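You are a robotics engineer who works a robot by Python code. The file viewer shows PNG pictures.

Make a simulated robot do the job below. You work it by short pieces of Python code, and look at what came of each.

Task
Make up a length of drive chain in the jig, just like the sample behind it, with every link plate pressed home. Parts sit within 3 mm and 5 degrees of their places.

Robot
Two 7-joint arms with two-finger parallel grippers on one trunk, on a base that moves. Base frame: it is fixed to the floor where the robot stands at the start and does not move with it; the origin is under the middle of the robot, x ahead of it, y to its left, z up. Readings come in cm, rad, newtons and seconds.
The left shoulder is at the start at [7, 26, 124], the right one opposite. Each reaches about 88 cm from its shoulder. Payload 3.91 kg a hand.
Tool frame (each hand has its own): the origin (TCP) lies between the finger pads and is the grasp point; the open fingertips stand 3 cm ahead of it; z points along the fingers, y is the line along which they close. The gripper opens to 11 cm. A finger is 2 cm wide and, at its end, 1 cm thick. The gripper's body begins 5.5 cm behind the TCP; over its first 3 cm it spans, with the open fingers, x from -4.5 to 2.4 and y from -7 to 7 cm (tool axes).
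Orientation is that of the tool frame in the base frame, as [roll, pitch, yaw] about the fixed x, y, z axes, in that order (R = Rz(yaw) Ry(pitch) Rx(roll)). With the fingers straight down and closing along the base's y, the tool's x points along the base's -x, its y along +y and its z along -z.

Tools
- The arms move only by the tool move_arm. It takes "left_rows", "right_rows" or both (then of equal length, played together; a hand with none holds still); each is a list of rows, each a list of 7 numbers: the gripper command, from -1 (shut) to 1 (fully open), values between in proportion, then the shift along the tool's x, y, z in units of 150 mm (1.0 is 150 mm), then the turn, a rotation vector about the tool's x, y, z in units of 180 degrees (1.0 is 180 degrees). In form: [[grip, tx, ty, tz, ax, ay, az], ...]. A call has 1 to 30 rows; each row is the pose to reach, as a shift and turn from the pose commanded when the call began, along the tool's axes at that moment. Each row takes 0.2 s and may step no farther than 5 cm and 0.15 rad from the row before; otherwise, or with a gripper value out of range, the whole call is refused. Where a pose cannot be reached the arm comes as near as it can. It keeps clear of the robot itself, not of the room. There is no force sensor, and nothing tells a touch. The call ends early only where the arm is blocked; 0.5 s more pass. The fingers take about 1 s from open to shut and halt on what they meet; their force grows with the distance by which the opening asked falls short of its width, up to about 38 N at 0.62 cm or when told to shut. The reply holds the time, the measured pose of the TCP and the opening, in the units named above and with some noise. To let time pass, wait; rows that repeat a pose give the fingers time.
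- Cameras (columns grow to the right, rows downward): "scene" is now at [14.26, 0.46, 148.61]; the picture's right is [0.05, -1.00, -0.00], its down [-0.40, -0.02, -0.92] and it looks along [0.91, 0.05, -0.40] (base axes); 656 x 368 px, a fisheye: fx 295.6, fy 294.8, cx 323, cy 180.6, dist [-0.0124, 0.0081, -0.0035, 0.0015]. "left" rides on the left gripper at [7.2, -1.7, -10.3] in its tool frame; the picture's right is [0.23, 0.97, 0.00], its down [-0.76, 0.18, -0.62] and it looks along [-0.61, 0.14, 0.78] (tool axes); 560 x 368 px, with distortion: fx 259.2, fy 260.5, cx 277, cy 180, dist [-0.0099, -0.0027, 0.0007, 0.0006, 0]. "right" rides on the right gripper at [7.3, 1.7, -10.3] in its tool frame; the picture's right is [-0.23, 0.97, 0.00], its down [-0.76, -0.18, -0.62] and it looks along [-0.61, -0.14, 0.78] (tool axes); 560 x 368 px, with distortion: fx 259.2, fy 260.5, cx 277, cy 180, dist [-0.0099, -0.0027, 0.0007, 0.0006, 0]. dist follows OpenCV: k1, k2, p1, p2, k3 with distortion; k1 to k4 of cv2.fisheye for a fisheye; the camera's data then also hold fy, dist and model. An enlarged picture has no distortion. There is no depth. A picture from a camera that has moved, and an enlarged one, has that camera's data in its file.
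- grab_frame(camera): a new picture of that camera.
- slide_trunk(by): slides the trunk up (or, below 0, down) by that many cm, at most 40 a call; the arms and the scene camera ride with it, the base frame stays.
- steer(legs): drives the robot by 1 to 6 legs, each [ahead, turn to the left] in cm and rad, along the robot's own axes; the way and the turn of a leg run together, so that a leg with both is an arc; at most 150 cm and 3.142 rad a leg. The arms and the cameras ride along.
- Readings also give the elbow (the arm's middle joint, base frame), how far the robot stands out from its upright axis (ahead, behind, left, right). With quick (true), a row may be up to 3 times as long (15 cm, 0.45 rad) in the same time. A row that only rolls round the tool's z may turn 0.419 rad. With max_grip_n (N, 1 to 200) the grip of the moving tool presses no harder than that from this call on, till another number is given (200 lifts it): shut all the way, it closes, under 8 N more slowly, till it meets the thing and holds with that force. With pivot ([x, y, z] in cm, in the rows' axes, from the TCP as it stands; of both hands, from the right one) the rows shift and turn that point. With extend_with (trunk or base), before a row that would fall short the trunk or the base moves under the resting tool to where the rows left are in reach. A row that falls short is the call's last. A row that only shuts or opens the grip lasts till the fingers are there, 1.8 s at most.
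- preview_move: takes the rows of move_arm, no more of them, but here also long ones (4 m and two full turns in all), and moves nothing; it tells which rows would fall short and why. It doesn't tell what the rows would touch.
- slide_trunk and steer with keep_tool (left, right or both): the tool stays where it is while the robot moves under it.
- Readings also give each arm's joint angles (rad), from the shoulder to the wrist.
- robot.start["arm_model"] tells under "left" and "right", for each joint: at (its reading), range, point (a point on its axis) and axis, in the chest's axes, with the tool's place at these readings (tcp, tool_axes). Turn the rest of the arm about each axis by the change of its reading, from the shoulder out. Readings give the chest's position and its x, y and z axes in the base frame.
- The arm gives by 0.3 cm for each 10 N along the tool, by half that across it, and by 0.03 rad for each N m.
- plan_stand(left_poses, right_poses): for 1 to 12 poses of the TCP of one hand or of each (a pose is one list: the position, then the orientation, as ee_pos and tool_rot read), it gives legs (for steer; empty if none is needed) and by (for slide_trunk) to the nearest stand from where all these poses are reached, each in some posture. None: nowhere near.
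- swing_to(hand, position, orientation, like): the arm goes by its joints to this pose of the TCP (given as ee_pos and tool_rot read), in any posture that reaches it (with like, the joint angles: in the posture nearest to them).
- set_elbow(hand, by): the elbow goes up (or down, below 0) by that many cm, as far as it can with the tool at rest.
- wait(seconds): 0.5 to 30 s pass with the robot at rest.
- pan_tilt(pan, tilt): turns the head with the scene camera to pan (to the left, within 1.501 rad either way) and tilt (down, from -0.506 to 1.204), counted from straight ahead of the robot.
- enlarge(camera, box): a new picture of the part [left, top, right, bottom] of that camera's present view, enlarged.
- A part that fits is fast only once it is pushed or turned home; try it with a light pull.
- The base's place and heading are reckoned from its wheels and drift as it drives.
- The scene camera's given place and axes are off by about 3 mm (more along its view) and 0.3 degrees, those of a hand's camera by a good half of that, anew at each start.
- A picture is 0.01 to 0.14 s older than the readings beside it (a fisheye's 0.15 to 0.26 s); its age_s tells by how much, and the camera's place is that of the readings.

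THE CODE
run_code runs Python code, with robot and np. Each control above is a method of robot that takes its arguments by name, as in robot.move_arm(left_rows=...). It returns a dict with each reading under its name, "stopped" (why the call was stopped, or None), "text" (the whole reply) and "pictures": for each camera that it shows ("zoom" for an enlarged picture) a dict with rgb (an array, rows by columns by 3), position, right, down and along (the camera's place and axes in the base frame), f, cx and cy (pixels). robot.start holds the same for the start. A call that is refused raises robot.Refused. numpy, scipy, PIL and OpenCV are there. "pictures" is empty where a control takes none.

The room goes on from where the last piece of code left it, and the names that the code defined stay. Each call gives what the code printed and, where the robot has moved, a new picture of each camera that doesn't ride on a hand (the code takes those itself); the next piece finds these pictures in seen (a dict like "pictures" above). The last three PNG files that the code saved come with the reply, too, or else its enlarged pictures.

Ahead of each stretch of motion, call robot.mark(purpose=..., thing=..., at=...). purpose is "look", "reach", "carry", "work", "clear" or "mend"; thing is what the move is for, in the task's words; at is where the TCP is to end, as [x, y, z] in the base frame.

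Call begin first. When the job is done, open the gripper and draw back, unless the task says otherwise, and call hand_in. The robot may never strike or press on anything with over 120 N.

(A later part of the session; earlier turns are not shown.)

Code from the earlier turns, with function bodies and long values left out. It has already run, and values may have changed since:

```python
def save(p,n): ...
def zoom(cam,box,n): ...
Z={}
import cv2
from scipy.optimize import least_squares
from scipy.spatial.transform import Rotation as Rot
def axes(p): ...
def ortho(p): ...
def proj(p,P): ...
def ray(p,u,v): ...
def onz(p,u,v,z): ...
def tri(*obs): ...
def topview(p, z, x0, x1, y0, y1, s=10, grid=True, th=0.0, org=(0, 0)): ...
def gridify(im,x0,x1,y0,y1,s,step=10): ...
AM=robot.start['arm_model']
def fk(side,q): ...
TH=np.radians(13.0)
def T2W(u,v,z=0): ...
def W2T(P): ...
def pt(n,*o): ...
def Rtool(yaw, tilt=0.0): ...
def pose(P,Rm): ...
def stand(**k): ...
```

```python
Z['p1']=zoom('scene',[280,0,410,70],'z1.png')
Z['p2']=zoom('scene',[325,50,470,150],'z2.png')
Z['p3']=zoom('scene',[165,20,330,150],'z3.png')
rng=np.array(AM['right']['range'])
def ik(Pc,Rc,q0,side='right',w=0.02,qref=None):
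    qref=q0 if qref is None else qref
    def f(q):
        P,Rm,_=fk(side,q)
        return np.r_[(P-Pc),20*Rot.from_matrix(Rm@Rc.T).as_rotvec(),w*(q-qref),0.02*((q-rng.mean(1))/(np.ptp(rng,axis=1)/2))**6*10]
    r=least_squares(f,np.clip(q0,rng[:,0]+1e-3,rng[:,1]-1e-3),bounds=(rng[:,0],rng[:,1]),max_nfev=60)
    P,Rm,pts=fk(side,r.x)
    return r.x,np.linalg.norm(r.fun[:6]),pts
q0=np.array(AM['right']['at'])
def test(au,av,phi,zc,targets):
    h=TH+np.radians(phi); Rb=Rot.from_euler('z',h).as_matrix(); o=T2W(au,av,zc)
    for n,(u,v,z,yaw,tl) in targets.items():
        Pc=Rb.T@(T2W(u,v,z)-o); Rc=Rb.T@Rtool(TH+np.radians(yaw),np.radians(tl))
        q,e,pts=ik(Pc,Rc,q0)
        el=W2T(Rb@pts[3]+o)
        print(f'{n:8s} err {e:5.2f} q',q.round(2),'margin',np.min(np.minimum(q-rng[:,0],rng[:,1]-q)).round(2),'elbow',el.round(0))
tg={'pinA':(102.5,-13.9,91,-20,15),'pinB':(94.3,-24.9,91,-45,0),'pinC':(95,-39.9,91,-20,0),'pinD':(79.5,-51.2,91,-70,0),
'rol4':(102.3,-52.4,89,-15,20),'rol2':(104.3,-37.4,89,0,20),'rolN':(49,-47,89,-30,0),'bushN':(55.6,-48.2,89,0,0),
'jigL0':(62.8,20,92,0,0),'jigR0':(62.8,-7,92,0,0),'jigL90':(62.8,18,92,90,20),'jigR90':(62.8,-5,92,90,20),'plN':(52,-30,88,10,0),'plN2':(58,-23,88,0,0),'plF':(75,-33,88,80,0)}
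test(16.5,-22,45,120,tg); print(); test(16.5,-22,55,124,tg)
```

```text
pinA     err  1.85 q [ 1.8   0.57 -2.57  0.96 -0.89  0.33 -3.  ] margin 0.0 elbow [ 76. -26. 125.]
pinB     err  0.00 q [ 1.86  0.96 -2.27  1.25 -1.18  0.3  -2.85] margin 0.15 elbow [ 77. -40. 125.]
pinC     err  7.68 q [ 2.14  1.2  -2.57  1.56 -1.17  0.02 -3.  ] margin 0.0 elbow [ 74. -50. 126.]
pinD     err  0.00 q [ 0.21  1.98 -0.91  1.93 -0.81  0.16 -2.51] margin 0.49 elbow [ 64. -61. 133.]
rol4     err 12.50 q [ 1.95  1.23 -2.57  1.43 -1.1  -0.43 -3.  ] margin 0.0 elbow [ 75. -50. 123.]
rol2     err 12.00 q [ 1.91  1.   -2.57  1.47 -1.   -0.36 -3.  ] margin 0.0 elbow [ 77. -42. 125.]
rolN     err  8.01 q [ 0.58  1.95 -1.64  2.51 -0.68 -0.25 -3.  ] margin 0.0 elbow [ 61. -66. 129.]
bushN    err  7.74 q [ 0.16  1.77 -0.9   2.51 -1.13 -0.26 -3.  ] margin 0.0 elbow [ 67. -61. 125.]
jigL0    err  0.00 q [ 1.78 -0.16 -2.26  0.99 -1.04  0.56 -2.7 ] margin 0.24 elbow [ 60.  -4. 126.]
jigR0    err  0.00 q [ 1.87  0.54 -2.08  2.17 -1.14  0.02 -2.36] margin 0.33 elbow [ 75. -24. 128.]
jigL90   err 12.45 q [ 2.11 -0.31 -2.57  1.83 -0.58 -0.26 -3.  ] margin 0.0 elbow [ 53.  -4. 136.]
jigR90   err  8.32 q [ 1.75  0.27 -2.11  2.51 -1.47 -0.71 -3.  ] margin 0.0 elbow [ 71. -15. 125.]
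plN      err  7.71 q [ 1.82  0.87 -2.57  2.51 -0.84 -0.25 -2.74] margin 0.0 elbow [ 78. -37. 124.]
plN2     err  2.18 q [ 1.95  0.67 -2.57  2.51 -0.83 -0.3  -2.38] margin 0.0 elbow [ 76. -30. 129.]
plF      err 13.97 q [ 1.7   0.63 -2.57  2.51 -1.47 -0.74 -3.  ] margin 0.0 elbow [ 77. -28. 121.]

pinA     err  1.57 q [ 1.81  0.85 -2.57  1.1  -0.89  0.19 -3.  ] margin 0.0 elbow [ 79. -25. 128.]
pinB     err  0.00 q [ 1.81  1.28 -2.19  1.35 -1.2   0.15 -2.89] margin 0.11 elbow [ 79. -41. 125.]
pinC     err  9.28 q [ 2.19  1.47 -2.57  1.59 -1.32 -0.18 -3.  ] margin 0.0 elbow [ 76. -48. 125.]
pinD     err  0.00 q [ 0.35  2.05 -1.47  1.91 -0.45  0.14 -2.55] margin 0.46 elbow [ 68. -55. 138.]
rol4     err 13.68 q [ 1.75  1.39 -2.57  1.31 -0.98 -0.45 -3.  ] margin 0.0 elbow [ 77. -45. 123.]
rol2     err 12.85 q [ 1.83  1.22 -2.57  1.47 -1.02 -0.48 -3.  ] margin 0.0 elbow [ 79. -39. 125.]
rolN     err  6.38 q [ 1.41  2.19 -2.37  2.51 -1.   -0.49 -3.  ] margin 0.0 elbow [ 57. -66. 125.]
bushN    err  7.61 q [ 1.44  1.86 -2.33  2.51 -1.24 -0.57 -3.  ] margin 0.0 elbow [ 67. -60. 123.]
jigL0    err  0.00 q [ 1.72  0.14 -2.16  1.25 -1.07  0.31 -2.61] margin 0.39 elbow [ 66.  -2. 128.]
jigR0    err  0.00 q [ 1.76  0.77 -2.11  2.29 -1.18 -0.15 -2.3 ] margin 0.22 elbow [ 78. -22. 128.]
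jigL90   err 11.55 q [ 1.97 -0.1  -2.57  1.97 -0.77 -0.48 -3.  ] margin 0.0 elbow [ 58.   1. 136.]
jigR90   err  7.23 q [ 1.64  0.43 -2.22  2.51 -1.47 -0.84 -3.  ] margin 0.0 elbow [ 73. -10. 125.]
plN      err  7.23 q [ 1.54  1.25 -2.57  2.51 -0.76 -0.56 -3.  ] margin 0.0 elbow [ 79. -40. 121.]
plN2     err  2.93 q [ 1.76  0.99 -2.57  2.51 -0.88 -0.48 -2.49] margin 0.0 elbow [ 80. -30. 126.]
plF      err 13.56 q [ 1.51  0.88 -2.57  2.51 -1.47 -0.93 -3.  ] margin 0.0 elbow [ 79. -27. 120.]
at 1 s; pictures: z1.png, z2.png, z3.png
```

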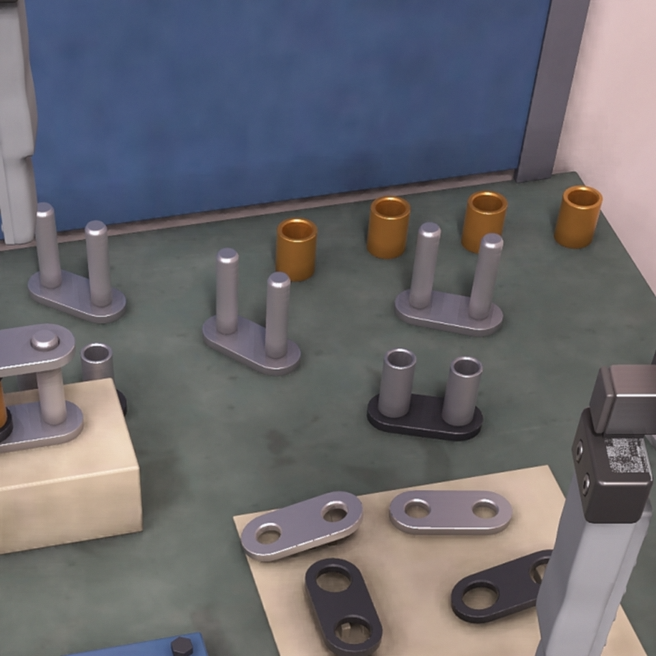

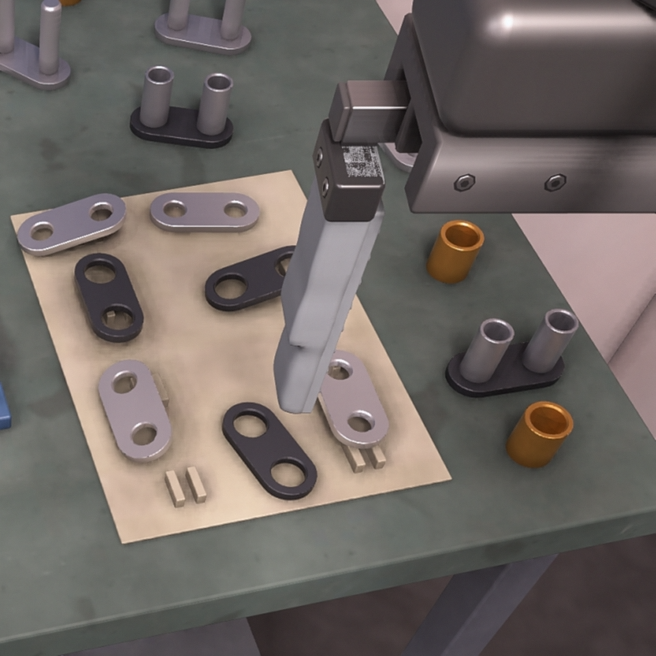

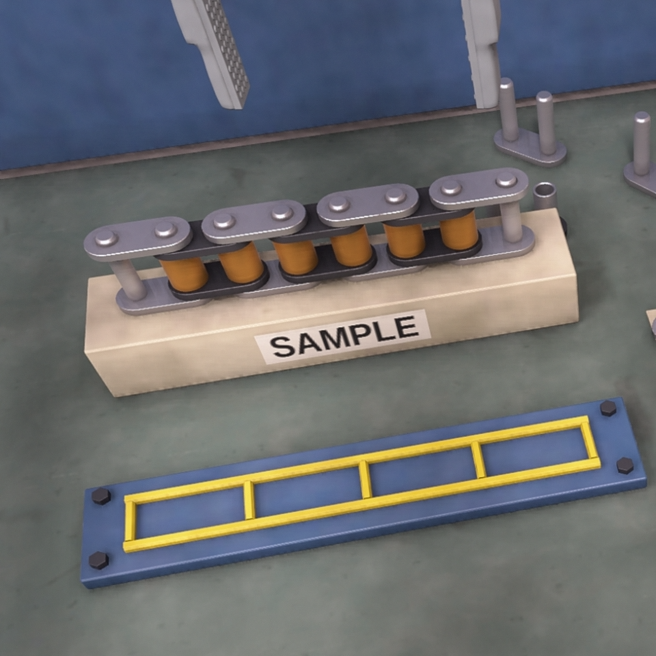

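```python
# fast FK for searches
def make_fk(side):
    m=AM[side]; ax=np.array(m['axis']); ax/=np.linalg.norm(ax,axis=1)[:,None]; pp=np.array(m['point']); at=np.array(m['at'])
    K=np.array([[[0,-a[2],a[1]],[a[2],0,-a[0]],[-a[1],a[0],0]] for a in ax]); K2=K@K
    tcp=np.array(m['tcp']); TA=np.array(m['tool_axes']).T
    def f(q):
        d=q-at; Rs=np.eye(3)+np.sin(d)[:,None,None]*K+(1-np.cos(d))[:,None,None]*K2
        Rm=np.eye(3); t=np.zeros(3); pts=np.zeros((7,3)); axs=np.zeros((7,3))
        for i in range(7):
            pts[i]=Rm@pp[i]+t; axs[i]=Rm@ax[i]
            t=Rm@(pp[i]-Rs[i]@pp[i])+t; Rm=Rm@Rs[i]
        P=Rm@tcp+t
        J=np.vstack([np.cross(axs,P-pts).T,20*axs.T])
        return P,Rm@TA,pts,J
    return f
FK=make_fk('right')
def logR(M):
    return cv2.Rodrigues(np.ascontiguousarray(M))[0].ravel()
mid=rng.mean(1); half=np.ptp(rng,axis=1)/2
def ik2(Pc,Rc,q,n=80,center=0.15):
    q=q.copy()
    for it in range(n):
        P,Rm,pts,J=FK(q); e=np.r_[Pc-P,20*logR(Rc@Rm.T)]
        en=np.linalg.norm(e); ec=e*min(1,8/max(en,1e-9))
        Ji=J.T@np.linalg.inv(J@J.T+(0.3+0.5*min(en,8))*np.eye(6))
        s=(q-mid)/half; g=-center*s**5*(1 if it<n-15 else 0)
        q=np.clip(q+Ji@ec+(np.eye(7)-np.linalg.pinv(J)@J)@g,rng[:,0],rng[:,1])
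    P,Rm,pts,J=FK(q); return q,np.linalg.norm(np.r_[Pc-P,20*logR(Rc@Rm.T)]),pts
seeds=[q0,np.array([0.8,0.5,0,1.2,0,-1.2,0]),np.array([1.0,1.0,-1.0,1.3,-1,-0.3,-1.5]),np.array([0,1.3,0,1.6,-1,0,-1.5])]
def test(au,av,phi,zc,targets,show=True):
    h=TH+np.radians(phi); Rb=Rot.from_euler('z',h).as_matrix(); o=T2W(au,av,zc)
    for n,(u,v,z,yaw,tl) in targets.items():
        Pc=Rb.T@(T2W(u,v,z)-o); Rc=Rb.T@Rtool(TH+np.radians(yaw),np.radians(tl))
        best=None
        for s in seeds:
            q,e,pts=ik2(Pc,Rc,s); mg=np.min(np.minimum(q-rng[:,0],rng[:,1]-q))
            sc=e*2-mg
            if best is None or sc<best[0]: best=(sc,q,e,pts,mg)
        sc,q,e,pts,mg=best
        print(f'{n:8s} err {e:5.2f} q',q.round(2),'margin %.2f'%mg,'elbow',W2T(Rb@pts[3]+o).round(0))
tg={'pinA':(102.5,-13.9,91,-35,15),'pinB':(94.3,-24.9,91,-45,0),'pinC':(95,-39.9,91,-25,0),'pinD':(79.5,-51.2,91,-70,0),
'rol4':(102.3,-52.4,89,-25,20),'rol2':(104.3,-37.4,89,-15,20),'rolN':(49,-47,89,-90,0),'bushN':(55.6,-48.2,89,0,0),
'jigL0':(62.8,20,92,0,0),'jigR0':(62.8,-7,92,0,0),'jigL-90':(62.8,18,92,-90,0),'jigR-90':(62.8,-5,92,-90,0),'jigL-90t':(62.8,18,92,-90,20),'jigR-90t':(62.8,-5,92,-90,20),'plN':(52,-30,88,10,0),'plN2':(58,-23,88,0,0),'plF':(75,-33,88,-100,0)}
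import time; t=time.time()
test(16.5,-22,45,120,tg); print(); test(16.5,-15,35,124,tg); print(time.time()-t)
```

```text
pinA     err  0.00 q [ 1.02  0.39 -0.18  0.78  0.75 -1.74  0.44] margin 0.26 elbow [ 72. -23. 104.]
pinB     err  0.00 q [ 1.84  0.97 -2.21  1.24 -1.22  0.28 -2.87] margin 0.13 elbow [ 77. -40. 124.]
pinC     err  5.16 q [ 0.55  0.56  0.69  1.43  0.03 -2.01  0.34] margin 0.00 elbow [ 68. -38.  95.]
pinD     err  0.00 q [ 0.13  2.01 -0.9   1.94 -0.74  0.17 -2.5 ] margin 0.51 elbow [ 65. -60. 134.]
rol4     err  0.00 q [ 0.45  0.69  0.77  1.23  0.18 -1.69  0.08] margin 0.32 elbow [ 68. -44.  96.]
rol2     err  0.00 q [ 0.59  0.58  0.49  1.24  0.19 -1.7   0.15] margin 0.31 elbow [ 69. -37.  96.]
rolN     err 13.94 q [-0.98  0.16  0.57  2.51  0.93 -2.01  1.29] margin 0.00 elbow [ 24. -62.  97.]
bushN    err 12.83 q [-0.99  0.56  0.53  2.51  1.22 -2.01 -0.22] margin 0.00 elbow [ 38. -68. 101.]
jigL0    err  0.00 q [ 1.8  -0.17 -2.31  1.01 -0.99  0.59 -2.66] margin 0.23 elbow [ 60.  -4. 126.]
jigR0    err  0.00 q [ 1.83  0.56 -2.03  2.16 -1.19  0.01 -2.37] margin 0.28 elbow [ 75. -25. 127.]
jigL-90  err  0.00 q [ 1.73 -0.06 -2.05  1.06 -1.21  0.38 -1.2 ] margin 0.25 elbow [ 63.  -5. 125.]
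jigR-90  err  0.00 q [ 1.82  0.51 -2.01  2.1  -1.19  0.03 -0.81] margin 0.28 elbow [ 75. -23. 127.]
jigL-90t err  5.54 q [ 1.29 -0.4  -0.65  0.1   1.15 -2.01  1.71] margin 0.00 elbow [ 52.  -0. 113.]
jigR-90t err  0.00 q [ 1.88  0.26 -2.19  1.86 -1.25  0.38 -0.88] margin 0.22 elbow [ 70. -15. 130.]
plN      err 12.69 q [-0.31  0.82 -0.52  2.51  0.74 -2.01  0.81] margin 0.00 elbow [ 55. -58.  93.]
plN2     err  5.24 q [ 1.74  0.8  -2.18  2.51 -1.22 -0.36 -2.18] margin 0.00 elbow [ 78. -33. 123.]
plF      err  0.00 q [ 1.54  1.43 -1.76  2.16 -1.39 -0.12 -1.46] margin 0.07 elbow [ 72. -56. 119.]

pinA     err  0.00 q [ 1.08  0.23 -0.09  0.55  0.66 -1.5   0.41] margin 0.51 elbow [ 70. -20. 109.]
pinB     err  0.00 q [ 1.74  0.77 -2.31  1.09 -1.05  0.38 -2.94] margin 0.06 elbow [ 75. -36. 127.]
pinC     err  0.18 q [ 0.63  0.51  0.53  1.22  0.1  -2.01  0.24] margin 0.00 elbow [ 66. -36. 100.]
pinD     err  0.00 q [-0.5   2.04 -0.48  1.76 -0.51  0.24 -2.54] margin 0.46 elbow [ 65. -55. 137.]
rol4     err  0.00 q [ 0.63  0.65  0.62  0.95  0.12 -1.48  0.07] margin 0.53 elbow [ 67. -41. 102.]
rol2     err  0.00 q [ 0.72  0.5   0.4   1.    0.14 -1.51  0.11] margin 0.50 elbow [ 67. -35. 101.]
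rolN     err  5.64 q [ 0.3   1.9  -1.61  2.51 -0.34 -0.69 -2.32] margin 0.00 elbow [ 56. -64. 133.]
bushN    err  8.03 q [-0.89  0.77  0.31  2.51  1.47 -2.01 -0.45] margin 0.00 elbow [ 37. -65. 105.]
jigL0    err  0.00 q [ 1.74 -0.23 -2.25  1.09 -0.98  0.46 -2.7 ] margin 0.17 elbow [ 60.  -3. 128.]
jigR0    err  0.00 q [ 1.73  0.49 -2.03  2.14 -1.17 -0.09 -2.5 ] margin 0.30 elbow [ 74. -25. 128.]
jigL-90  err  0.00 q [ 1.66 -0.13 -2.    1.14 -1.2   0.26 -1.24] margin 0.27 elbow [ 63.  -5. 126.]
jigR-90  err  0.00 q [ 1.72  0.45 -2.01  2.08 -1.18 -0.06 -0.94] margin 0.29 elbow [ 74. -23. 128.]
jigL-90t err  5.54 q [ 1.69 -0.4  -2.57  0.7  -1.03  1.09 -1.24] margin 0.00 elbow [ 56.   1. 125.]
jigR-90t err  0.00 q [ 1.79  0.18 -2.19  1.86 -1.24  0.27 -0.95] margin 0.22 elbow [ 70. -14. 130.]
plN      err  7.75 q [-0.35  0.78 -0.49  2.51  0.85 -2.01  0.47] margin 0.00 elbow [ 46. -57.  97.]
plN2     err  0.78 q [ 1.55  0.83 -2.09  2.51 -1.25 -0.44 -2.47] margin 0.00 elbow [ 75. -38. 122.]
plF      err  0.00 q [ 1.45  1.3  -1.79  2.   -1.28 -0.17 -1.68] margin 0.19 elbow [ 68. -54. 122.]
4.631638288497925
at 1 s; pictures: none, as the robot has not moved
```

```python
zt=85.0
def T(p,u,v,z): return W2T(onz(p,u,v,z))
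print('panel foot',T(Z['p1'],515,175,zt),T(Z['p1'],100,228,zt),'table back edge',T(Z['p1'],500,183,zt),T(Z['p1'],577,172,zt),'post',T(Z['p1'],516,181,zt),T(Z['p1'],549,180,zt))
print('s2: panel foot',T(Z['s2'],412,152,zt),T(Z['s2'],40,185,zt),'post',T(Z['s2'],414,160,zt))
# roller heights: bottom front and top centre
for (a,b) in [((294,279),(297,229)),((386,257),(390,207)),((574,247),(582,196))]:
    B=onz(Z['p1'],*a,zt); print('front foot',W2T(B),[T(Z['p1'],*b,zt+h) for h in (3.0,3.4,3.8)])
for (a,b) in [((44,207),(49,283)),((96,226),(100,301)),((228,254),(228,327)),((279,277),(277,352)),((429,228),(421,301)),((492,239),(481,312))]:
    print('pin foot',T(Z['p1'],*b,zt+0.5),[T(Z['p1'],*a,zt+h) for h in (5.2,5.6)])
print('bush',[T(Z['p1'],*a,zt+4.3) for a in [(96,353),(399,358),(466,367)]],[T(Z['l1'],*a,zt+4.3) for a in [(57,243),(107,246)]])
tg={'rolN':(49,-47,89,-90,0),'rolN2':(49,-47,89,-180,0),'bushN':(55.6,-48.2,89,0,0),'bushN180':(55.6,-48.2,89,-180,0),'rolM':(65.7,-49,89,-90,0),
'jigL0':(62.8,18,92,0,0),'jigL180':(62.8,18,92,-180,0),'jigL-90':(62.8,20,92,-90,0),'jigR-90':(62.8,-7,92,-90,0),'plN':(52,-30,88,10,0),'plN180':(52,-30,88,-170,0),'plN2':(58,-23,88,0,0),'plN2180':(58,-23,88,-180,0),'plF':(75,-33,88,-100,0)}
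test(16.5,-22,50,140,tg)
```

```text
panel foot [109.68 -49.83  85.  ] [110.13 -16.33  85.  ] table back edge [108.9  -48.31  85.  ] [108.96 -54.79  85.  ] post [108.88 -49.64  85.  ] [108.42 -52.24  85.  ]
s2: panel foot [110.98 -50.69  85.  ] [111.56 -14.28  85.  ] post [109.56 -50.29  85.  ]
front foot [100.62 -29.3   85.  ] [array([101.67, -29.62,  88.  ]), array([101.01, -29.42,  88.4 ]), array([100.35, -29.23,  88.8 ])]
front foot [101.67 -36.77  85.  ] [array([102.76, -37.02,  88.  ]), array([102.1 , -36.77,  88.4 ]), array([101.43, -36.52,  88.8 ])]
front foot [ 99.67 -51.09  85.  ] [array([100.9 , -51.37,  88.  ]), array([100.25, -51.01,  88.4 ]), array([ 99.59, -50.66,  88.8 ])]
pin foot [103.43 -11.28  85.5 ] [array([104.59, -11.67,  90.2 ]), array([103.89, -11.6 ,  90.6 ])]
pin foot [100.49 -14.57  85.5 ] [array([101.55, -14.86,  90.2 ]), array([100.86, -14.77,  90.6 ])]
pin foot [ 95.48 -23.01  85.5 ] [array([ 96.32, -23.16,  90.2 ]), array([ 95.68, -23.01,  90.6 ])]
pin foot [ 91.97 -25.77  85.5 ] [array([ 93.04, -25.96,  90.2 ]), array([ 92.42, -25.78,  90.6 ])]
pin foot [ 95.24 -37.47  85.5 ] [array([ 96.09, -37.6 ,  90.2 ]), array([ 95.45, -37.33,  90.6 ])]
pin foot [ 93.04 -41.34  85.5 ] [array([ 93.89, -41.5 ,  90.2 ]), array([ 93.26, -41.2 ,  90.6 ])]
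bush [array([ 89.21, -12.5 ,  89.3 ]), array([ 84.23, -31.96,  89.3 ]), array([ 82.36, -35.99,  89.3 ])] [array([ 90.37, -13.15,  89.3 ]), array([90.74, -8.63, 89.3 ])]
rolN     err  0.00 q [-0.24  1.37 -1.58  2.25  0.39 -0.84 -2.56] margin 0.26 elbow [ 67. -59. 130.]
rolN2    err  0.00 q [-0.32  1.37 -1.49  2.25  0.37 -0.84 -0.99] margin 0.26 elbow [ 67. -59. 130.]
bushN    err  0.00 q [-0.4  -0.22  0.98  2.15  0.88 -1.85 -0.98] margin 0.16 elbow [ 28. -40. 105.]
bushN180 err  0.00 q [-0.21  1.5  -1.44  2.17  0.1  -0.67 -0.77] margin 0.35 elbow [ 69. -58. 134.]
rolM     err  0.00 q [ 0.16  1.59 -1.57  1.98 -0.18 -0.38 -2.2 ] margin 0.54 elbow [ 70. -57. 138.]
jigL0    err  0.00 q [ 1.39 -0.06 -2.29  0.86 -0.9   0.29 -2.76] margin 0.25 elbow [ 61.  -2. 131.]
jigL180  err  0.00 q [ 0.78 -0.1  -0.19  0.76 -1.08 -1.5  -0.99] margin 0.30 elbow [ 56.  -9. 115.]
jigL-90  err  0.00 q [ 1.05 -0.1  -0.72  0.36 -1.17 -0.95 -2.26] margin 0.29 elbow [ 58.  -4. 123.]
jigR-90  err  0.00 q [ 1.21  0.66 -1.86  1.86 -1.15 -0.41 -1.12] margin 0.31 elbow [ 76. -24. 128.]
plN      err  0.00 q [-0.63  0.13 -0.07  2.28  0.77 -1.66  0.06] margin 0.24 elbow [ 32. -51. 108.]
plN180   err  0.00 q [ 0.41  1.04 -1.47  2.27 -1.05 -0.99  0.04] margin 0.24 elbow [ 70. -47. 120.]
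plN2     err  0.00 q [-0.38  0.15 -0.05  2.15  0.59 -1.79  0.4 ] margin 0.22 elbow [ 38. -45. 104.]
plN2180  err  0.00 q [ 0.75  0.97 -1.64  2.13 -1.1  -0.77  0.29] margin 0.37 elbow [ 74. -40. 122.]
plF      err  0.00 q [ 0.67  1.32 -1.49  1.78 -0.81 -0.35 -1.78] margin 0.66 elbow [ 73. -50. 130.]
at 1 s; pictures: none, as the robot has not moved
```

```python
seeds=[np.array([1.2,0.9,-1.6,1.4,-1,-0.2,0.5]),np.array([0.2,1.4,-1.4,2.0,-0.3,-0.5,0.5])]
tg={'pinA':(102,-12.9,91,138,-25),'pinB':(93.7,-24.4,91,128,0),'pinC':(94.1,-39.4,91,150,0),'pinD':(79.5,-51.2,91,95,0),
'jigL180':(62.8,20,92,180,0),'jigL180up':(62.8,20,100,180,0),'jigR180':(62.8,-7,92,180,0),'jigR180t':(62.8,-7,92,180,-25),
'bush1':(83.3,-34,89.5,155,0),'bush2':(90.5,-11,89.5,175,0),'bushN':(55.6,-48.2,89.5,185,0),
'rol1':(102,-29.6,89,0,15),'rol4':(101.2,-51.5,89,0,15),'rolM':(65.7,-49,89,120,0),'rolN':(49,-47,89,180,0),
'jigL90':(62.8,20,94,90,0),'jigR90':(62.8,-7,94,90,0),'jigR90t':(62.8,-5,92,90,15),
'K1':(52.5,-30.6,88,190,0),'K1up':(52.5,-30.6,97,190,0),'G1':(58,-23,88,175,0),'G1up':(58,-23,98,175,0),'K3':(67,-35,88,98,0),'G4':(75,-33,88,77,0)}
test(15.5,-21,45,134,tg); print(); test(15.5,-18,40,134,tg)
```

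```text
pinA     err  0.00 q [ 0.99  0.42 -0.35  0.42 -0.32 -1.27 -1.45] margin 0.38 elbow [ 71. -23. 117.]
pinB     err  0.00 q [ 1.29  0.91 -1.73  0.93 -1.17  0.08  0.17] margin 0.30 elbow [ 76. -37. 127.]
pinC     err  0.00 q [ 1.17  1.18 -1.63  0.97 -1.13  0.11 -0.44] margin 0.33 elbow [ 74. -47. 127.]
pinD     err  0.00 q [ 0.28  1.66 -1.11  1.67 -0.74  0.01  0.74] margin 0.73 elbow [ 66. -60. 135.]
jigL180  err  0.00 q [ 1.39 -0.21 -2.03  0.53 -1.19  0.26  0.05] margin 0.19 elbow [ 57.  -2. 126.]
jigL180up err  0.00 q [ 1.57 -0.12 -2.02  0.83 -1.23  0.3   0.21] margin 0.23 elbow [ 60.  -3. 133.]
jigR180  err  0.00 q [ 1.42  0.59 -1.95  1.94 -1.18 -0.28  0.53] margin 0.29 elbow [ 75. -25. 128.]
jigR180t err  0.00 q [ 1.53  0.23 -2.3   2.05 -1.33 -0.58  1.12] margin 0.14 elbow [ 70. -13. 130.]
bush1    err  0.00 q [ 1.03  1.29 -1.53  1.56 -1.09 -0.14 -0.11] margin 0.38 elbow [ 72. -51. 127.]
bush2    err  0.00 q [ 1.31  0.62 -1.76  0.77 -1.17  0.09 -0.5 ] margin 0.29 elbow [ 75. -26. 125.]
bushN    err  0.00 q [-0.08  1.67 -1.39  2.33 -0.14 -0.65 -0.77] margin 0.18 elbow [ 66. -61. 135.]
rol1     err  0.00 q [ 0.99  0.9  -1.03  0.6  -1.05 -0.33  1.86] margin 0.42 elbow [ 74. -38. 121.]
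rol4     err  0.00 q [ 0.86  1.17 -1.26  0.52 -0.9   0.13  1.74] margin 0.48 elbow [ 72. -49. 123.]
rolM     err  0.00 q [ 0.33  1.7  -1.46  2.09 -0.47 -0.35  0.45] margin 0.42 elbow [ 65. -61. 136.]
rolN     err  0.00 q [-0.23  1.55 -1.46  2.43  0.18 -0.87 -0.93] margin 0.09 elbow [ 65. -62. 130.]
jigL90   err  0.00 q [ 1.41 -0.18 -1.93  0.58 -1.26  0.18  1.6 ] margin 0.21 elbow [ 58.  -2. 127.]
jigR90   err  0.00 q [ 1.47  0.6  -1.95  1.98 -1.2  -0.25  2.14] margin 0.27 elbow [ 75. -25. 129.]
jigR90t  err  0.00 q [ 1.21  0.75 -1.68  2.   -1.08 -0.49  1.9 ] margin 0.38 elbow [ 75. -31. 123.]
K1       err  0.00 q [ 0.94  1.01 -1.93  2.45 -1.18 -0.89  0.36] margin 0.06 elbow [ 73. -44. 120.]
K1up     err 10.25 q [ 1.47  0.86 -2.36  2.51 -1.25 -0.82  0.83] margin 0.00 elbow [ 76. -35. 129.]
G1       err  0.00 q [ 1.11  0.92 -1.89  2.27 -1.19 -0.64  0.57] margin 0.24 elbow [ 75. -39. 122.]
G1up     err  1.38 q [ 1.56  0.87 -2.12  2.51 -1.24 -0.46  0.9 ] margin 0.00 elbow [ 77. -35. 132.]
K3       err  0.00 q [ 0.57  1.37 -1.27  2.12 -1.03 -0.49  1.22] margin 0.40 elbow [ 69. -56. 126.]
G4       err  0.00 q [ 0.86  1.32 -1.45  1.86 -1.06 -0.31  1.46] margin 0.41 elbow [ 71. -53. 126.]

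pinA     err  0.00 q [ 1.05  0.31 -0.34  0.29 -0.07 -1.21 -1.71] margin 0.26 elbow [ 70. -21. 118.]
pinB     err  0.00 q [ 1.31  0.81 -1.75  0.83 -1.18  0.11  0.09] margin 0.29 elbow [ 75. -35. 126.]
pinC     err  0.00 q [ 1.23  1.07 -1.68  0.84 -1.15  0.14 -0.53] margin 0.32 elbow [ 73. -45. 127.]
pinD     err  0.00 q [ 0.4   1.57 -1.07  1.58 -0.9  -0.01  0.62] margin 0.56 elbow [ 64. -61. 132.]
jigL180  err  0.00 q [ 1.38 -0.24 -1.97  0.57 -1.22  0.19  0.01] margin 0.16 elbow [ 57.  -2. 126.]
jigL180up err  0.00 q [ 1.58 -0.16 -2.01  0.87 -1.23  0.28  0.21] margin 0.24 elbow [ 60.  -3. 133.]
jigR180  err  0.00 q [ 1.42  0.55 -1.96  1.93 -1.18 -0.28  0.48] margin 0.29 elbow [ 74. -25. 128.]
jigR180t err  0.00 q [ 1.52  0.19 -2.3   2.05 -1.32 -0.61  1.07] margin 0.14 elbow [ 69. -13. 130.]
bush1    err  0.00 q [ 1.11  1.22 -1.59  1.5  -1.11 -0.13 -0.18] margin 0.36 elbow [ 71. -51. 127.]
bush2    err  0.00 q [ 1.31  0.53 -1.78  0.69 -1.18  0.12 -0.58] margin 0.29 elbow [ 73. -25. 125.]
bushN    err  0.00 q [ 0.18  1.68 -1.5   2.29 -0.3  -0.59 -0.78] margin 0.22 elbow [ 62. -62. 135.]
rol1     err  0.00 q [ 1.08  0.77 -1.11  0.41 -1.03 -0.28  1.73] margin 0.38 elbow [ 73. -35. 122.]
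rol4     err  0.00 q [ 1.08  1.02 -1.82  0.35 -0.76  0.43  1.91] margin 0.32 elbow [ 72. -44. 123.]
rolM     err  0.00 q [ 0.41  1.67 -1.43  2.04 -0.59 -0.31  0.39] margin 0.47 elbow [ 62. -62. 135.]
rolN     err  0.00 q [-0.15  1.59 -1.42  2.4   0.   -0.8  -0.87] margin 0.12 elbow [ 62. -62. 132.]
jigL90   err  0.00 q [ 1.41 -0.21 -1.9   0.63 -1.26  0.14  1.59] margin 0.19 elbow [ 58.  -2. 127.]
jigR90   err  0.00 q [ 1.47  0.55 -1.96  1.98 -1.2  -0.25  2.09] margin 0.27 elbow [ 74. -25. 130.]
jigR90t  err  0.00 q [ 1.22  0.71 -1.69  2.   -1.08 -0.47  1.85] margin 0.38 elbow [ 74. -32. 123.]
K1       err  0.00 q [ 0.93  1.04 -1.89  2.43 -1.18 -0.86  0.22] margin 0.08 elbow [ 71. -46. 120.]
K1up     err  9.03 q [ 1.47  0.92 -2.31  2.51 -1.25 -0.76  0.66] margin 0.00 elbow [ 75. -40. 130.]
G1       err  0.00 q [ 1.13  0.9  -1.89  2.25 -1.19 -0.63  0.49] margin 0.26 elbow [ 73. -40. 122.]
G1up     err  0.62 q [ 1.56  0.86 -2.11  2.51 -1.24 -0.44  0.81] margin 0.00 elbow [ 75. -37. 132.]
K3       err  0.00 q [ 0.77  1.34 -1.45  2.08 -1.04 -0.46  1.16] margin 0.43 elbow [ 67. -56. 126.]
G4       err  0.00 q [ 0.94  1.26 -1.5   1.81 -1.08 -0.3   1.39] margin 0.38 elbow [ 69. -53. 126.]
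at 1 s; pictures: none, as the robot has not moved
```

```python
goal=T2W(15.5,-19.5); d=goal[:2]-np.array([-0.15,-0.19]); a=float(np.arctan2(d[1],d[0])); H=float(TH+np.radians(45))
Rb=Rot.from_euler('z',H).as_matrix()
robot.mark(purpose='reach',thing='chain parts on the bench (stand within reach)',at=[float(x) for x in Rb@np.array([35.4,-15.6,119.2])+goal])
r=robot.steer(legs=[[0,a+0.001],[float(np.linalg.norm(d)),0],[0,H-a]]); print(r['text'],r['stopped'])
robot.mark(purpose='look',thing='jig and chain parts',at=r['right_ee_pos'])
r=robot.pan_tilt(pan=-0.65,tilt=0.85); ST=r
R1=robot.grab_frame(camera='right')['pictures']['right']; save(R1,'z1.png')
```

```text
t: 9.2
left_ee_pos: [39.87, 39.81, 119.6]
left_tool_rot: [3.14, 0.001, -2.14]
left_grip_width: 11.0
left_joint angles: [2.185, 0.147, -1.974, 1.307, -1.463, 0.661, 2.641]
left_elbow: [16.3, 32.49, 145.11]
right_ee_pos: [51.76, 5.95, 119.12]
right_tool_rot: [-3.141, -0.001, -2.142]
right_grip_width: 11.0
right_joint angles: [2.173, 0.468, -1.429, 2.339, -1.461, 0.668, -2.761]
right_elbow: [72.73, -6.83, 144.4]
trunk travel left (down, up): [-75.0, 19.0]
robot x, y, heading: [19.55, -15.65, 0.997]
stands out: [62.7, 28.4, 36.5, 47.1]
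chest position: [19.5, -15.4, 123.85]
chest axes: [[0.5406, 0.8412, -0.0002], [-0.8412, 0.5406, 0.0004], [0.0005, 0.0, 1.0]]
head pan, tilt: [0.002, 1.1] None
at 11 s; pictures: scene, z1.png
```

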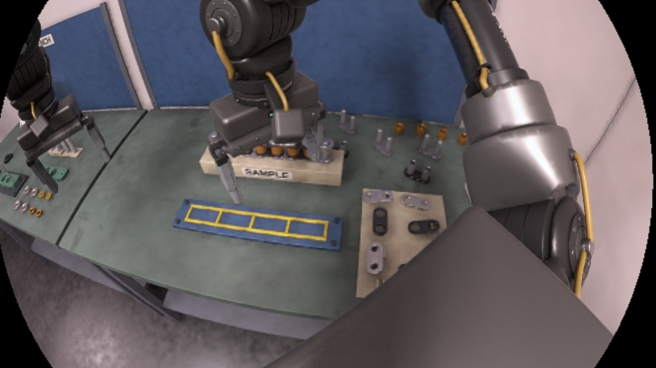

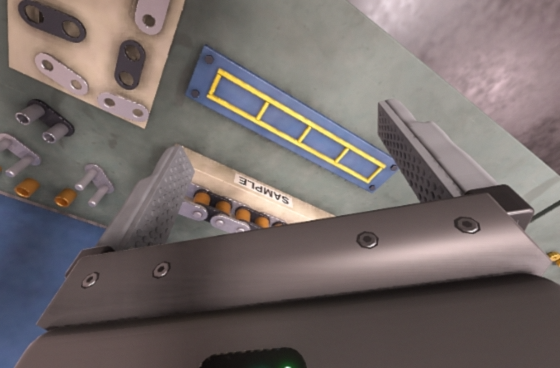

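```python
S2=seen['scene']; print({k:v for k,v in S2.items() if k!='rgb'})
Z['j4']=zoom('scene',[168,190,268,250],'z1.png')
Z['j5']=zoom('scene',[250,200,350,260],'z2.png')
Z['j6']=zoom('right',[180,35,410,200],'z3.png')
```

```text
{'position': array([ 29.49,  -8.43, 144.83]), 'right': array([ 0.34, -0.94,  0.  ]), 'down': array([-0.71, -0.26, -0.66]), 'along': array([ 0.62,  0.23, -0.75]), 'f': 295.6, 'cx': 323.0, 'cy': 180.6, 'fy': 294.8, 'dist': array([-0.01,  0.01, -0.  ,  0.  ]), 'model': 'fisheye', 'age_s': 0.236}
at 11 s; pictures: z1.png, z2.png, z3.png
```

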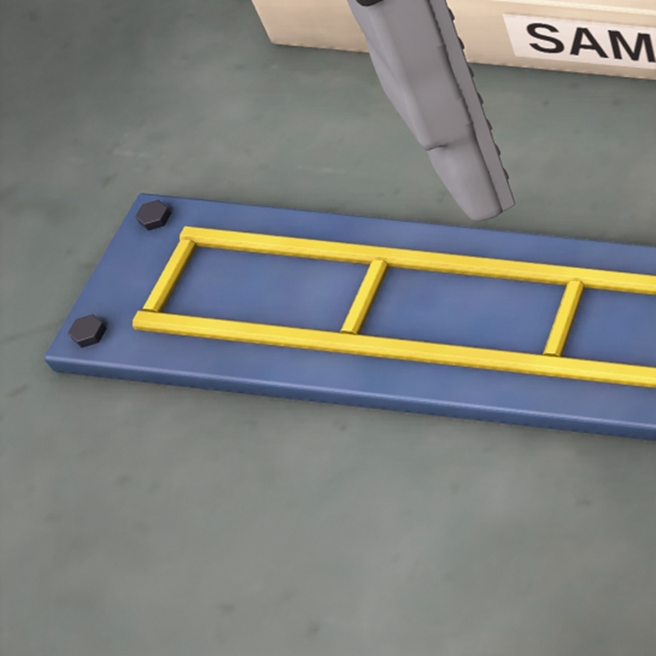

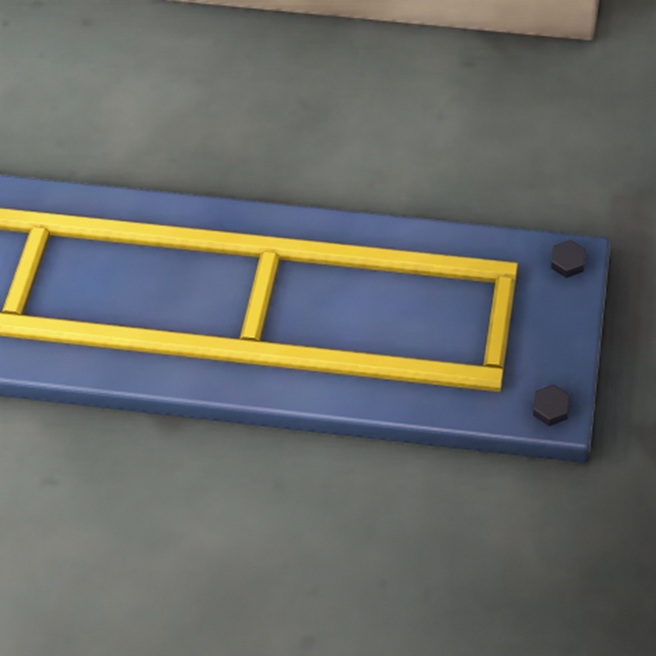

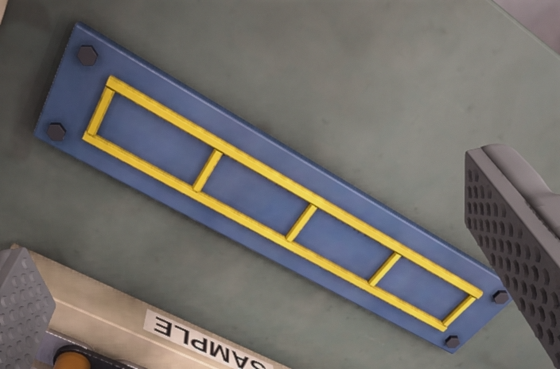

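```python
Z['q1']=zoom('scene',[330,100,470,195],'z1.png')
Z['q2']=zoom('right',[0,90,130,220],'z2.png')
Z['q3']=zoom('scene',[355,180,455,290],'z3.png')
```

```text
at 11 s; pictures: z1.png, z2.png, z3.png
```

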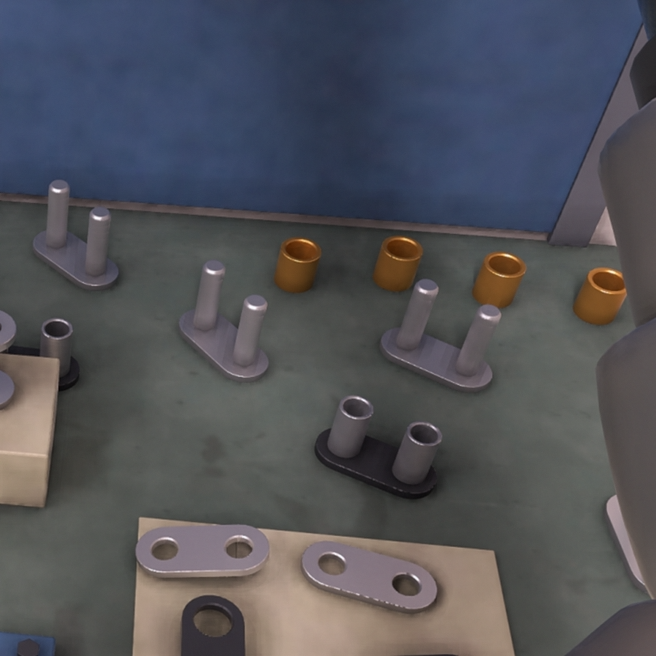

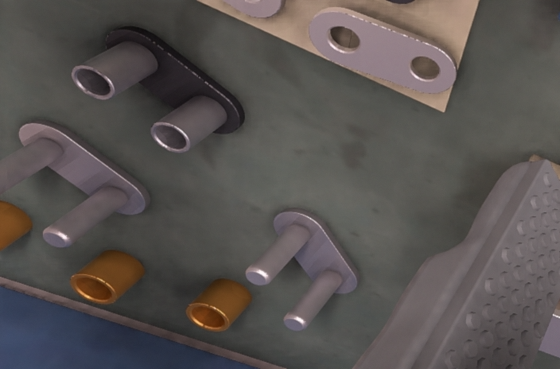

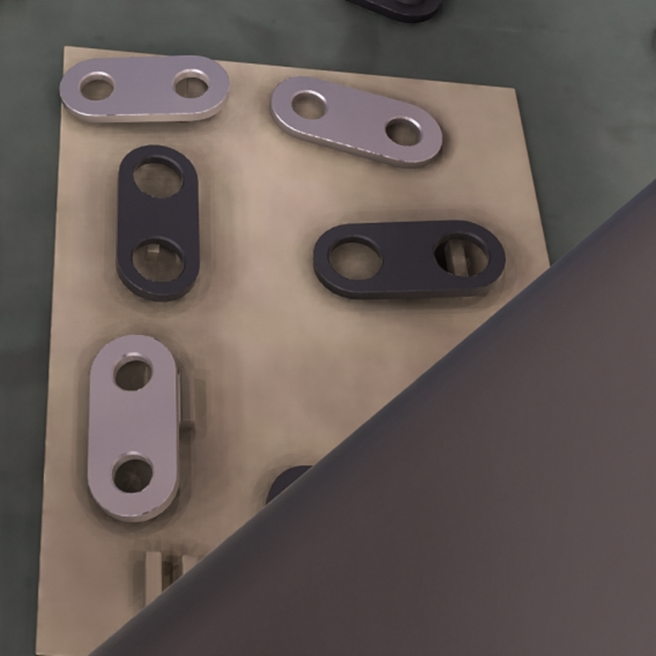

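```python
bNL=pt('near-left',(Z['j4'],87,327),(Z['j6'],502,298))
bFL=pt('far-left',(Z['j4'],153,212),(Z['j6'],452,342))
bNR=pt('near-right',(Z['j5'],551,402),(Z['j6'],87,56))
bFR=pt('far-right',(Z['j5'],568,255),(Z['j6'],56,131))
print('len',np.linalg.norm(bNL-bNR),np.linalg.norm(bFL-bFR),np.linalg.norm(bNL-bFL),np.linalg.norm(bNR-bFR),'ang',np.degrees(np.arctan2(*(bNL+bFL-bNR-bFR)[[1,0]]))-90)
pt('B far',(Z['q1'],213,268),(Z['q2'],294,323)); pt('B near',(Z['q1'],255,302),(Z['q2'],257,276))
pt('C far',(Z['q1'],426,286),(Z['q2'],56,237))
pt('bush l',(Z['q1'],356,408),(Z['q2'],171,137)); pt('bush r',(Z['q1'],423,434),(Z['q2'],93,82))
pt('rol1',(Z['q1'],300,250),(Z['q2'],208,316)); pt('rol2',(Z['q1'],401,248),(Z['q2'],95,289))
pt('mat corner',(Z['q1'],139,518),(Z['q2'],445,110))
```

```text
near-left [51.83 38.64 87.54] T [59.2  25.99 87.54] [0.14 0.14]
far-left [57.95 40.33 87.06] T [65.53 26.26 87.06] [0.12 0.12]
near-right [61.33  0.53 85.96] T [ 59.88 -13.28  85.96] [0.05 0.05]
far-right [67.28  1.89 86.21] T [ 65.98 -13.3   86.21] [0.04 0.04]
len 39.30468342693926 39.56715373703917 6.359950412982967 6.100599280473886 ang 13.81889464081533
B far [98.45 -1.06 91.34] T [ 95.68 -23.18  91.34] [0.28 0.28]
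B near [96.16 -4.54 91.02] T [ 92.68 -26.05  91.02] [0.21 0.21]
C far [101.63 -15.2   91.17] T [ 95.61 -37.67  91.17] [0.2 0.2]
bush l [ 90.49 -12.64  89.03] T [ 85.33 -32.67  89.03] [0.22 0.22]
bush r [ 89.24 -16.91  89.38] T [ 83.15 -36.55  89.38] [0.23 0.23]
rol1 [106.7   -6.27  88.2 ] T [102.56 -30.11  88.2 ] [0.23 0.23]
rol2 [109.84 -13.32  88.01] T [104.03 -37.68  88.01] [0.26 0.26]
mat corner [80.67 -1.35 84.15] T [ 78.3  -19.46  84.15] [0.1 0.1]
at 11 s; pictures: none, as the robot has not moved
```

```python
from scipy.spatial.transform import Slerp
def chest(r=None):
    r=r or ST; return np.array(r['chest position']),np.array(r['chest axes']).T
def Rt(yaw_deg,tilt_deg=0): return Rtool(TH+np.radians(yaw_deg),np.radians(tilt_deg))
def meas(r=None):
    r=r or ST; return np.array(r['right_ee_pos']),Rot.from_euler('xyz',r['right_tool_rot']).as_matrix()
def solve(P,Rm,q):
    o,Rb=chest(); return ik2(Rb.T@(P-o),Rb.T@Rm,np.array(q,float))
qs=np.array(ST['right_joint angles'])
PB=T2W(94.0,-24.5,100); RB=Rt(130)
qB,e,_=solve(PB,RB,[1.3,0.9,-1.7,1.0,-1.17,0.08,0.17]); print(qB,e)
o,Rb=chest()
for s in np.linspace(0,1,9):
    P,Rm,pts,J=FK(qs+(qB-qs)*s); print(W2T(o+Rb@P).round(1),'fingers',W2T(Rb@Rm[:,2]).round(2),'elbow',W2T(o+Rb@pts[3]).round(0))
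```

```text
[ 1.9   0.99 -2.12  1.19 -1.39  0.26  0.24] 1.2306961192854808e-14
[ 51.8  -5.9 119. ] fingers [ 0.  0. -1.] elbow [ 69. -23. 144.]
[ 55.2  -3.5 118.6] fingers [-0.08  0.04 -1.  ] elbow [ 71. -25. 142.]
[ 59.9  -1.9 117.5] fingers [-0.13  0.08 -0.99] elbow [ 72. -27. 141.]
[ 65.6  -1.5 115.8] fingers [-0.15  0.12 -0.98] elbow [ 73. -29. 139.]
[ 71.9  -2.5 113.4] fingers [-0.15  0.15 -0.98] elbow [ 74. -31. 137.]
[ 78.3  -5.3 110.3] fingers [-0.12  0.16 -0.98] elbow [ 75. -33. 135.]
[ 84.4  -9.9 106.9] fingers [-0.08  0.14 -0.99] elbow [ 75. -35. 133.]
[ 89.8 -16.4 103.3] fingers [-0.04  0.08 -1.  ] elbow [ 76. -37. 131.]
[ 94.  -24.5 100. ] fingers [-0. -0. -1.] elbow [ 76. -39. 130.]
at 11 s; pictures: none, as the robot has not moved
```

```python
robot.mark(purpose='reach',thing='first pin link',at=[float(x) for x in T2W(94.0,-24.5,91)])
ps=pose(PB,RB)
ST=robot.swing_to(hand='right',position=ps[:3],orientation=ps[3:],like=[1.6,0.97,-1.9,1.15,-1.3,0.15,0.2]); print(ST['text'],ST['stopped'])
CMD={'P':PB.copy(),'R':RB.copy(),'g':1.0}
Pm,Rm=meas(); print('dev',Pm-PB,logR(Rm@RB.T))
def grab(cam='right'): return robot.grab_frame(camera=cam)['pictures'][cam]
H1=grab(); save(H1,'z1.png'); print({k:v for k,v in H1.items() if k!='rgb'})
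```

```text
t: 15.1
left_ee_pos: [39.89, 39.81, 119.6]
left_tool_rot: [3.14, 0.001, -2.142]
left_grip_width: 11.0
left_joint angles: [2.18, 0.15, -1.97, 1.312, -1.459, 0.654, 2.648]
left_elbow: [16.11, 32.87, 144.96]
right_ee_pos: [97.07, -2.7, 99.98]
right_tool_rot: [3.14, -0.001, -0.643]
right_grip_width: 11.0
right_joint angles: [1.873, 0.998, -2.073, 1.18, -1.405, 0.243, 0.232]
right_elbow: [82.88, -21.18, 129.64]
trunk travel left (down, up): [-75.0, 19.0]
robot x, y, heading: [19.55, -15.65, 0.996]
stands out: [62.7, 28.4, 36.6, 68.4]
chest position: [19.54, -15.33, 124.21]
chest axes: [[0.5414, 0.8408, -0.0002], [-0.8408, 0.5414, 0.0001], [0.0002, 0.0001, 1.0]]
head pan, tilt: [-0.648, 0.85] None
dev [-0.03  0.03 -0.02] [-0.  0.  0.]
{'position': array([101.85,  -8.36, 110.34]), 'right': array([-0.77, -0.64,  0.  ]), 'down': array([-0.5 ,  0.6 ,  0.62]), 'along': array([-0.4 ,  0.48, -0.78]), 'f': 259.2, 'cx': 277.0, 'cy': 180.0, 'fy': 260.5, 'dist': array([-0.01, -0.  ,  0.  ,  0.  ,  0.  ]), 'model': 'radial', 'age_s': 0.053}
at 15 s; pictures: scene, z1.png
```

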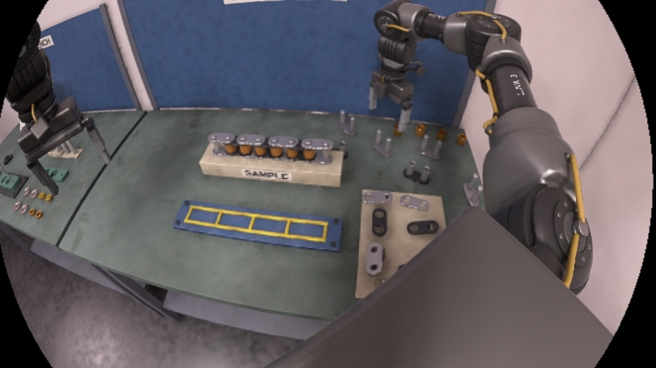

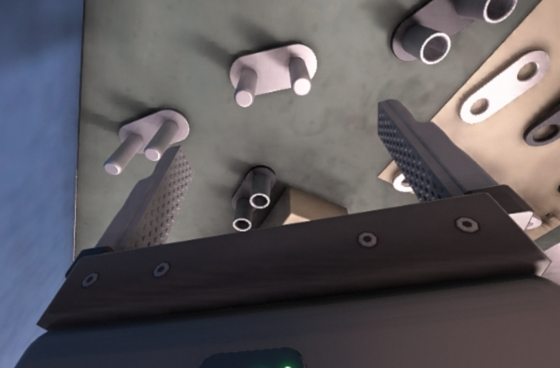

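```python
Z['hB']=zoom('right',[215,30,335,115],'z1.png')
Z['hb1']=zoom('right',[385,0,525,80],'z2.png')
Z['hA']=zoom('right',[95,100,295,240],'z3.png')
Z['sB']=robot.enlarge(camera='scene',box=[335,100,405,170])['pictures']['zoom']
Z['sS']=robot.enlarge(camera='scene',box=[270,125,350,195])['pictures']['zoom']
```

```text
at 15 s; pictures: z1.png, z2.png, z3.png
```

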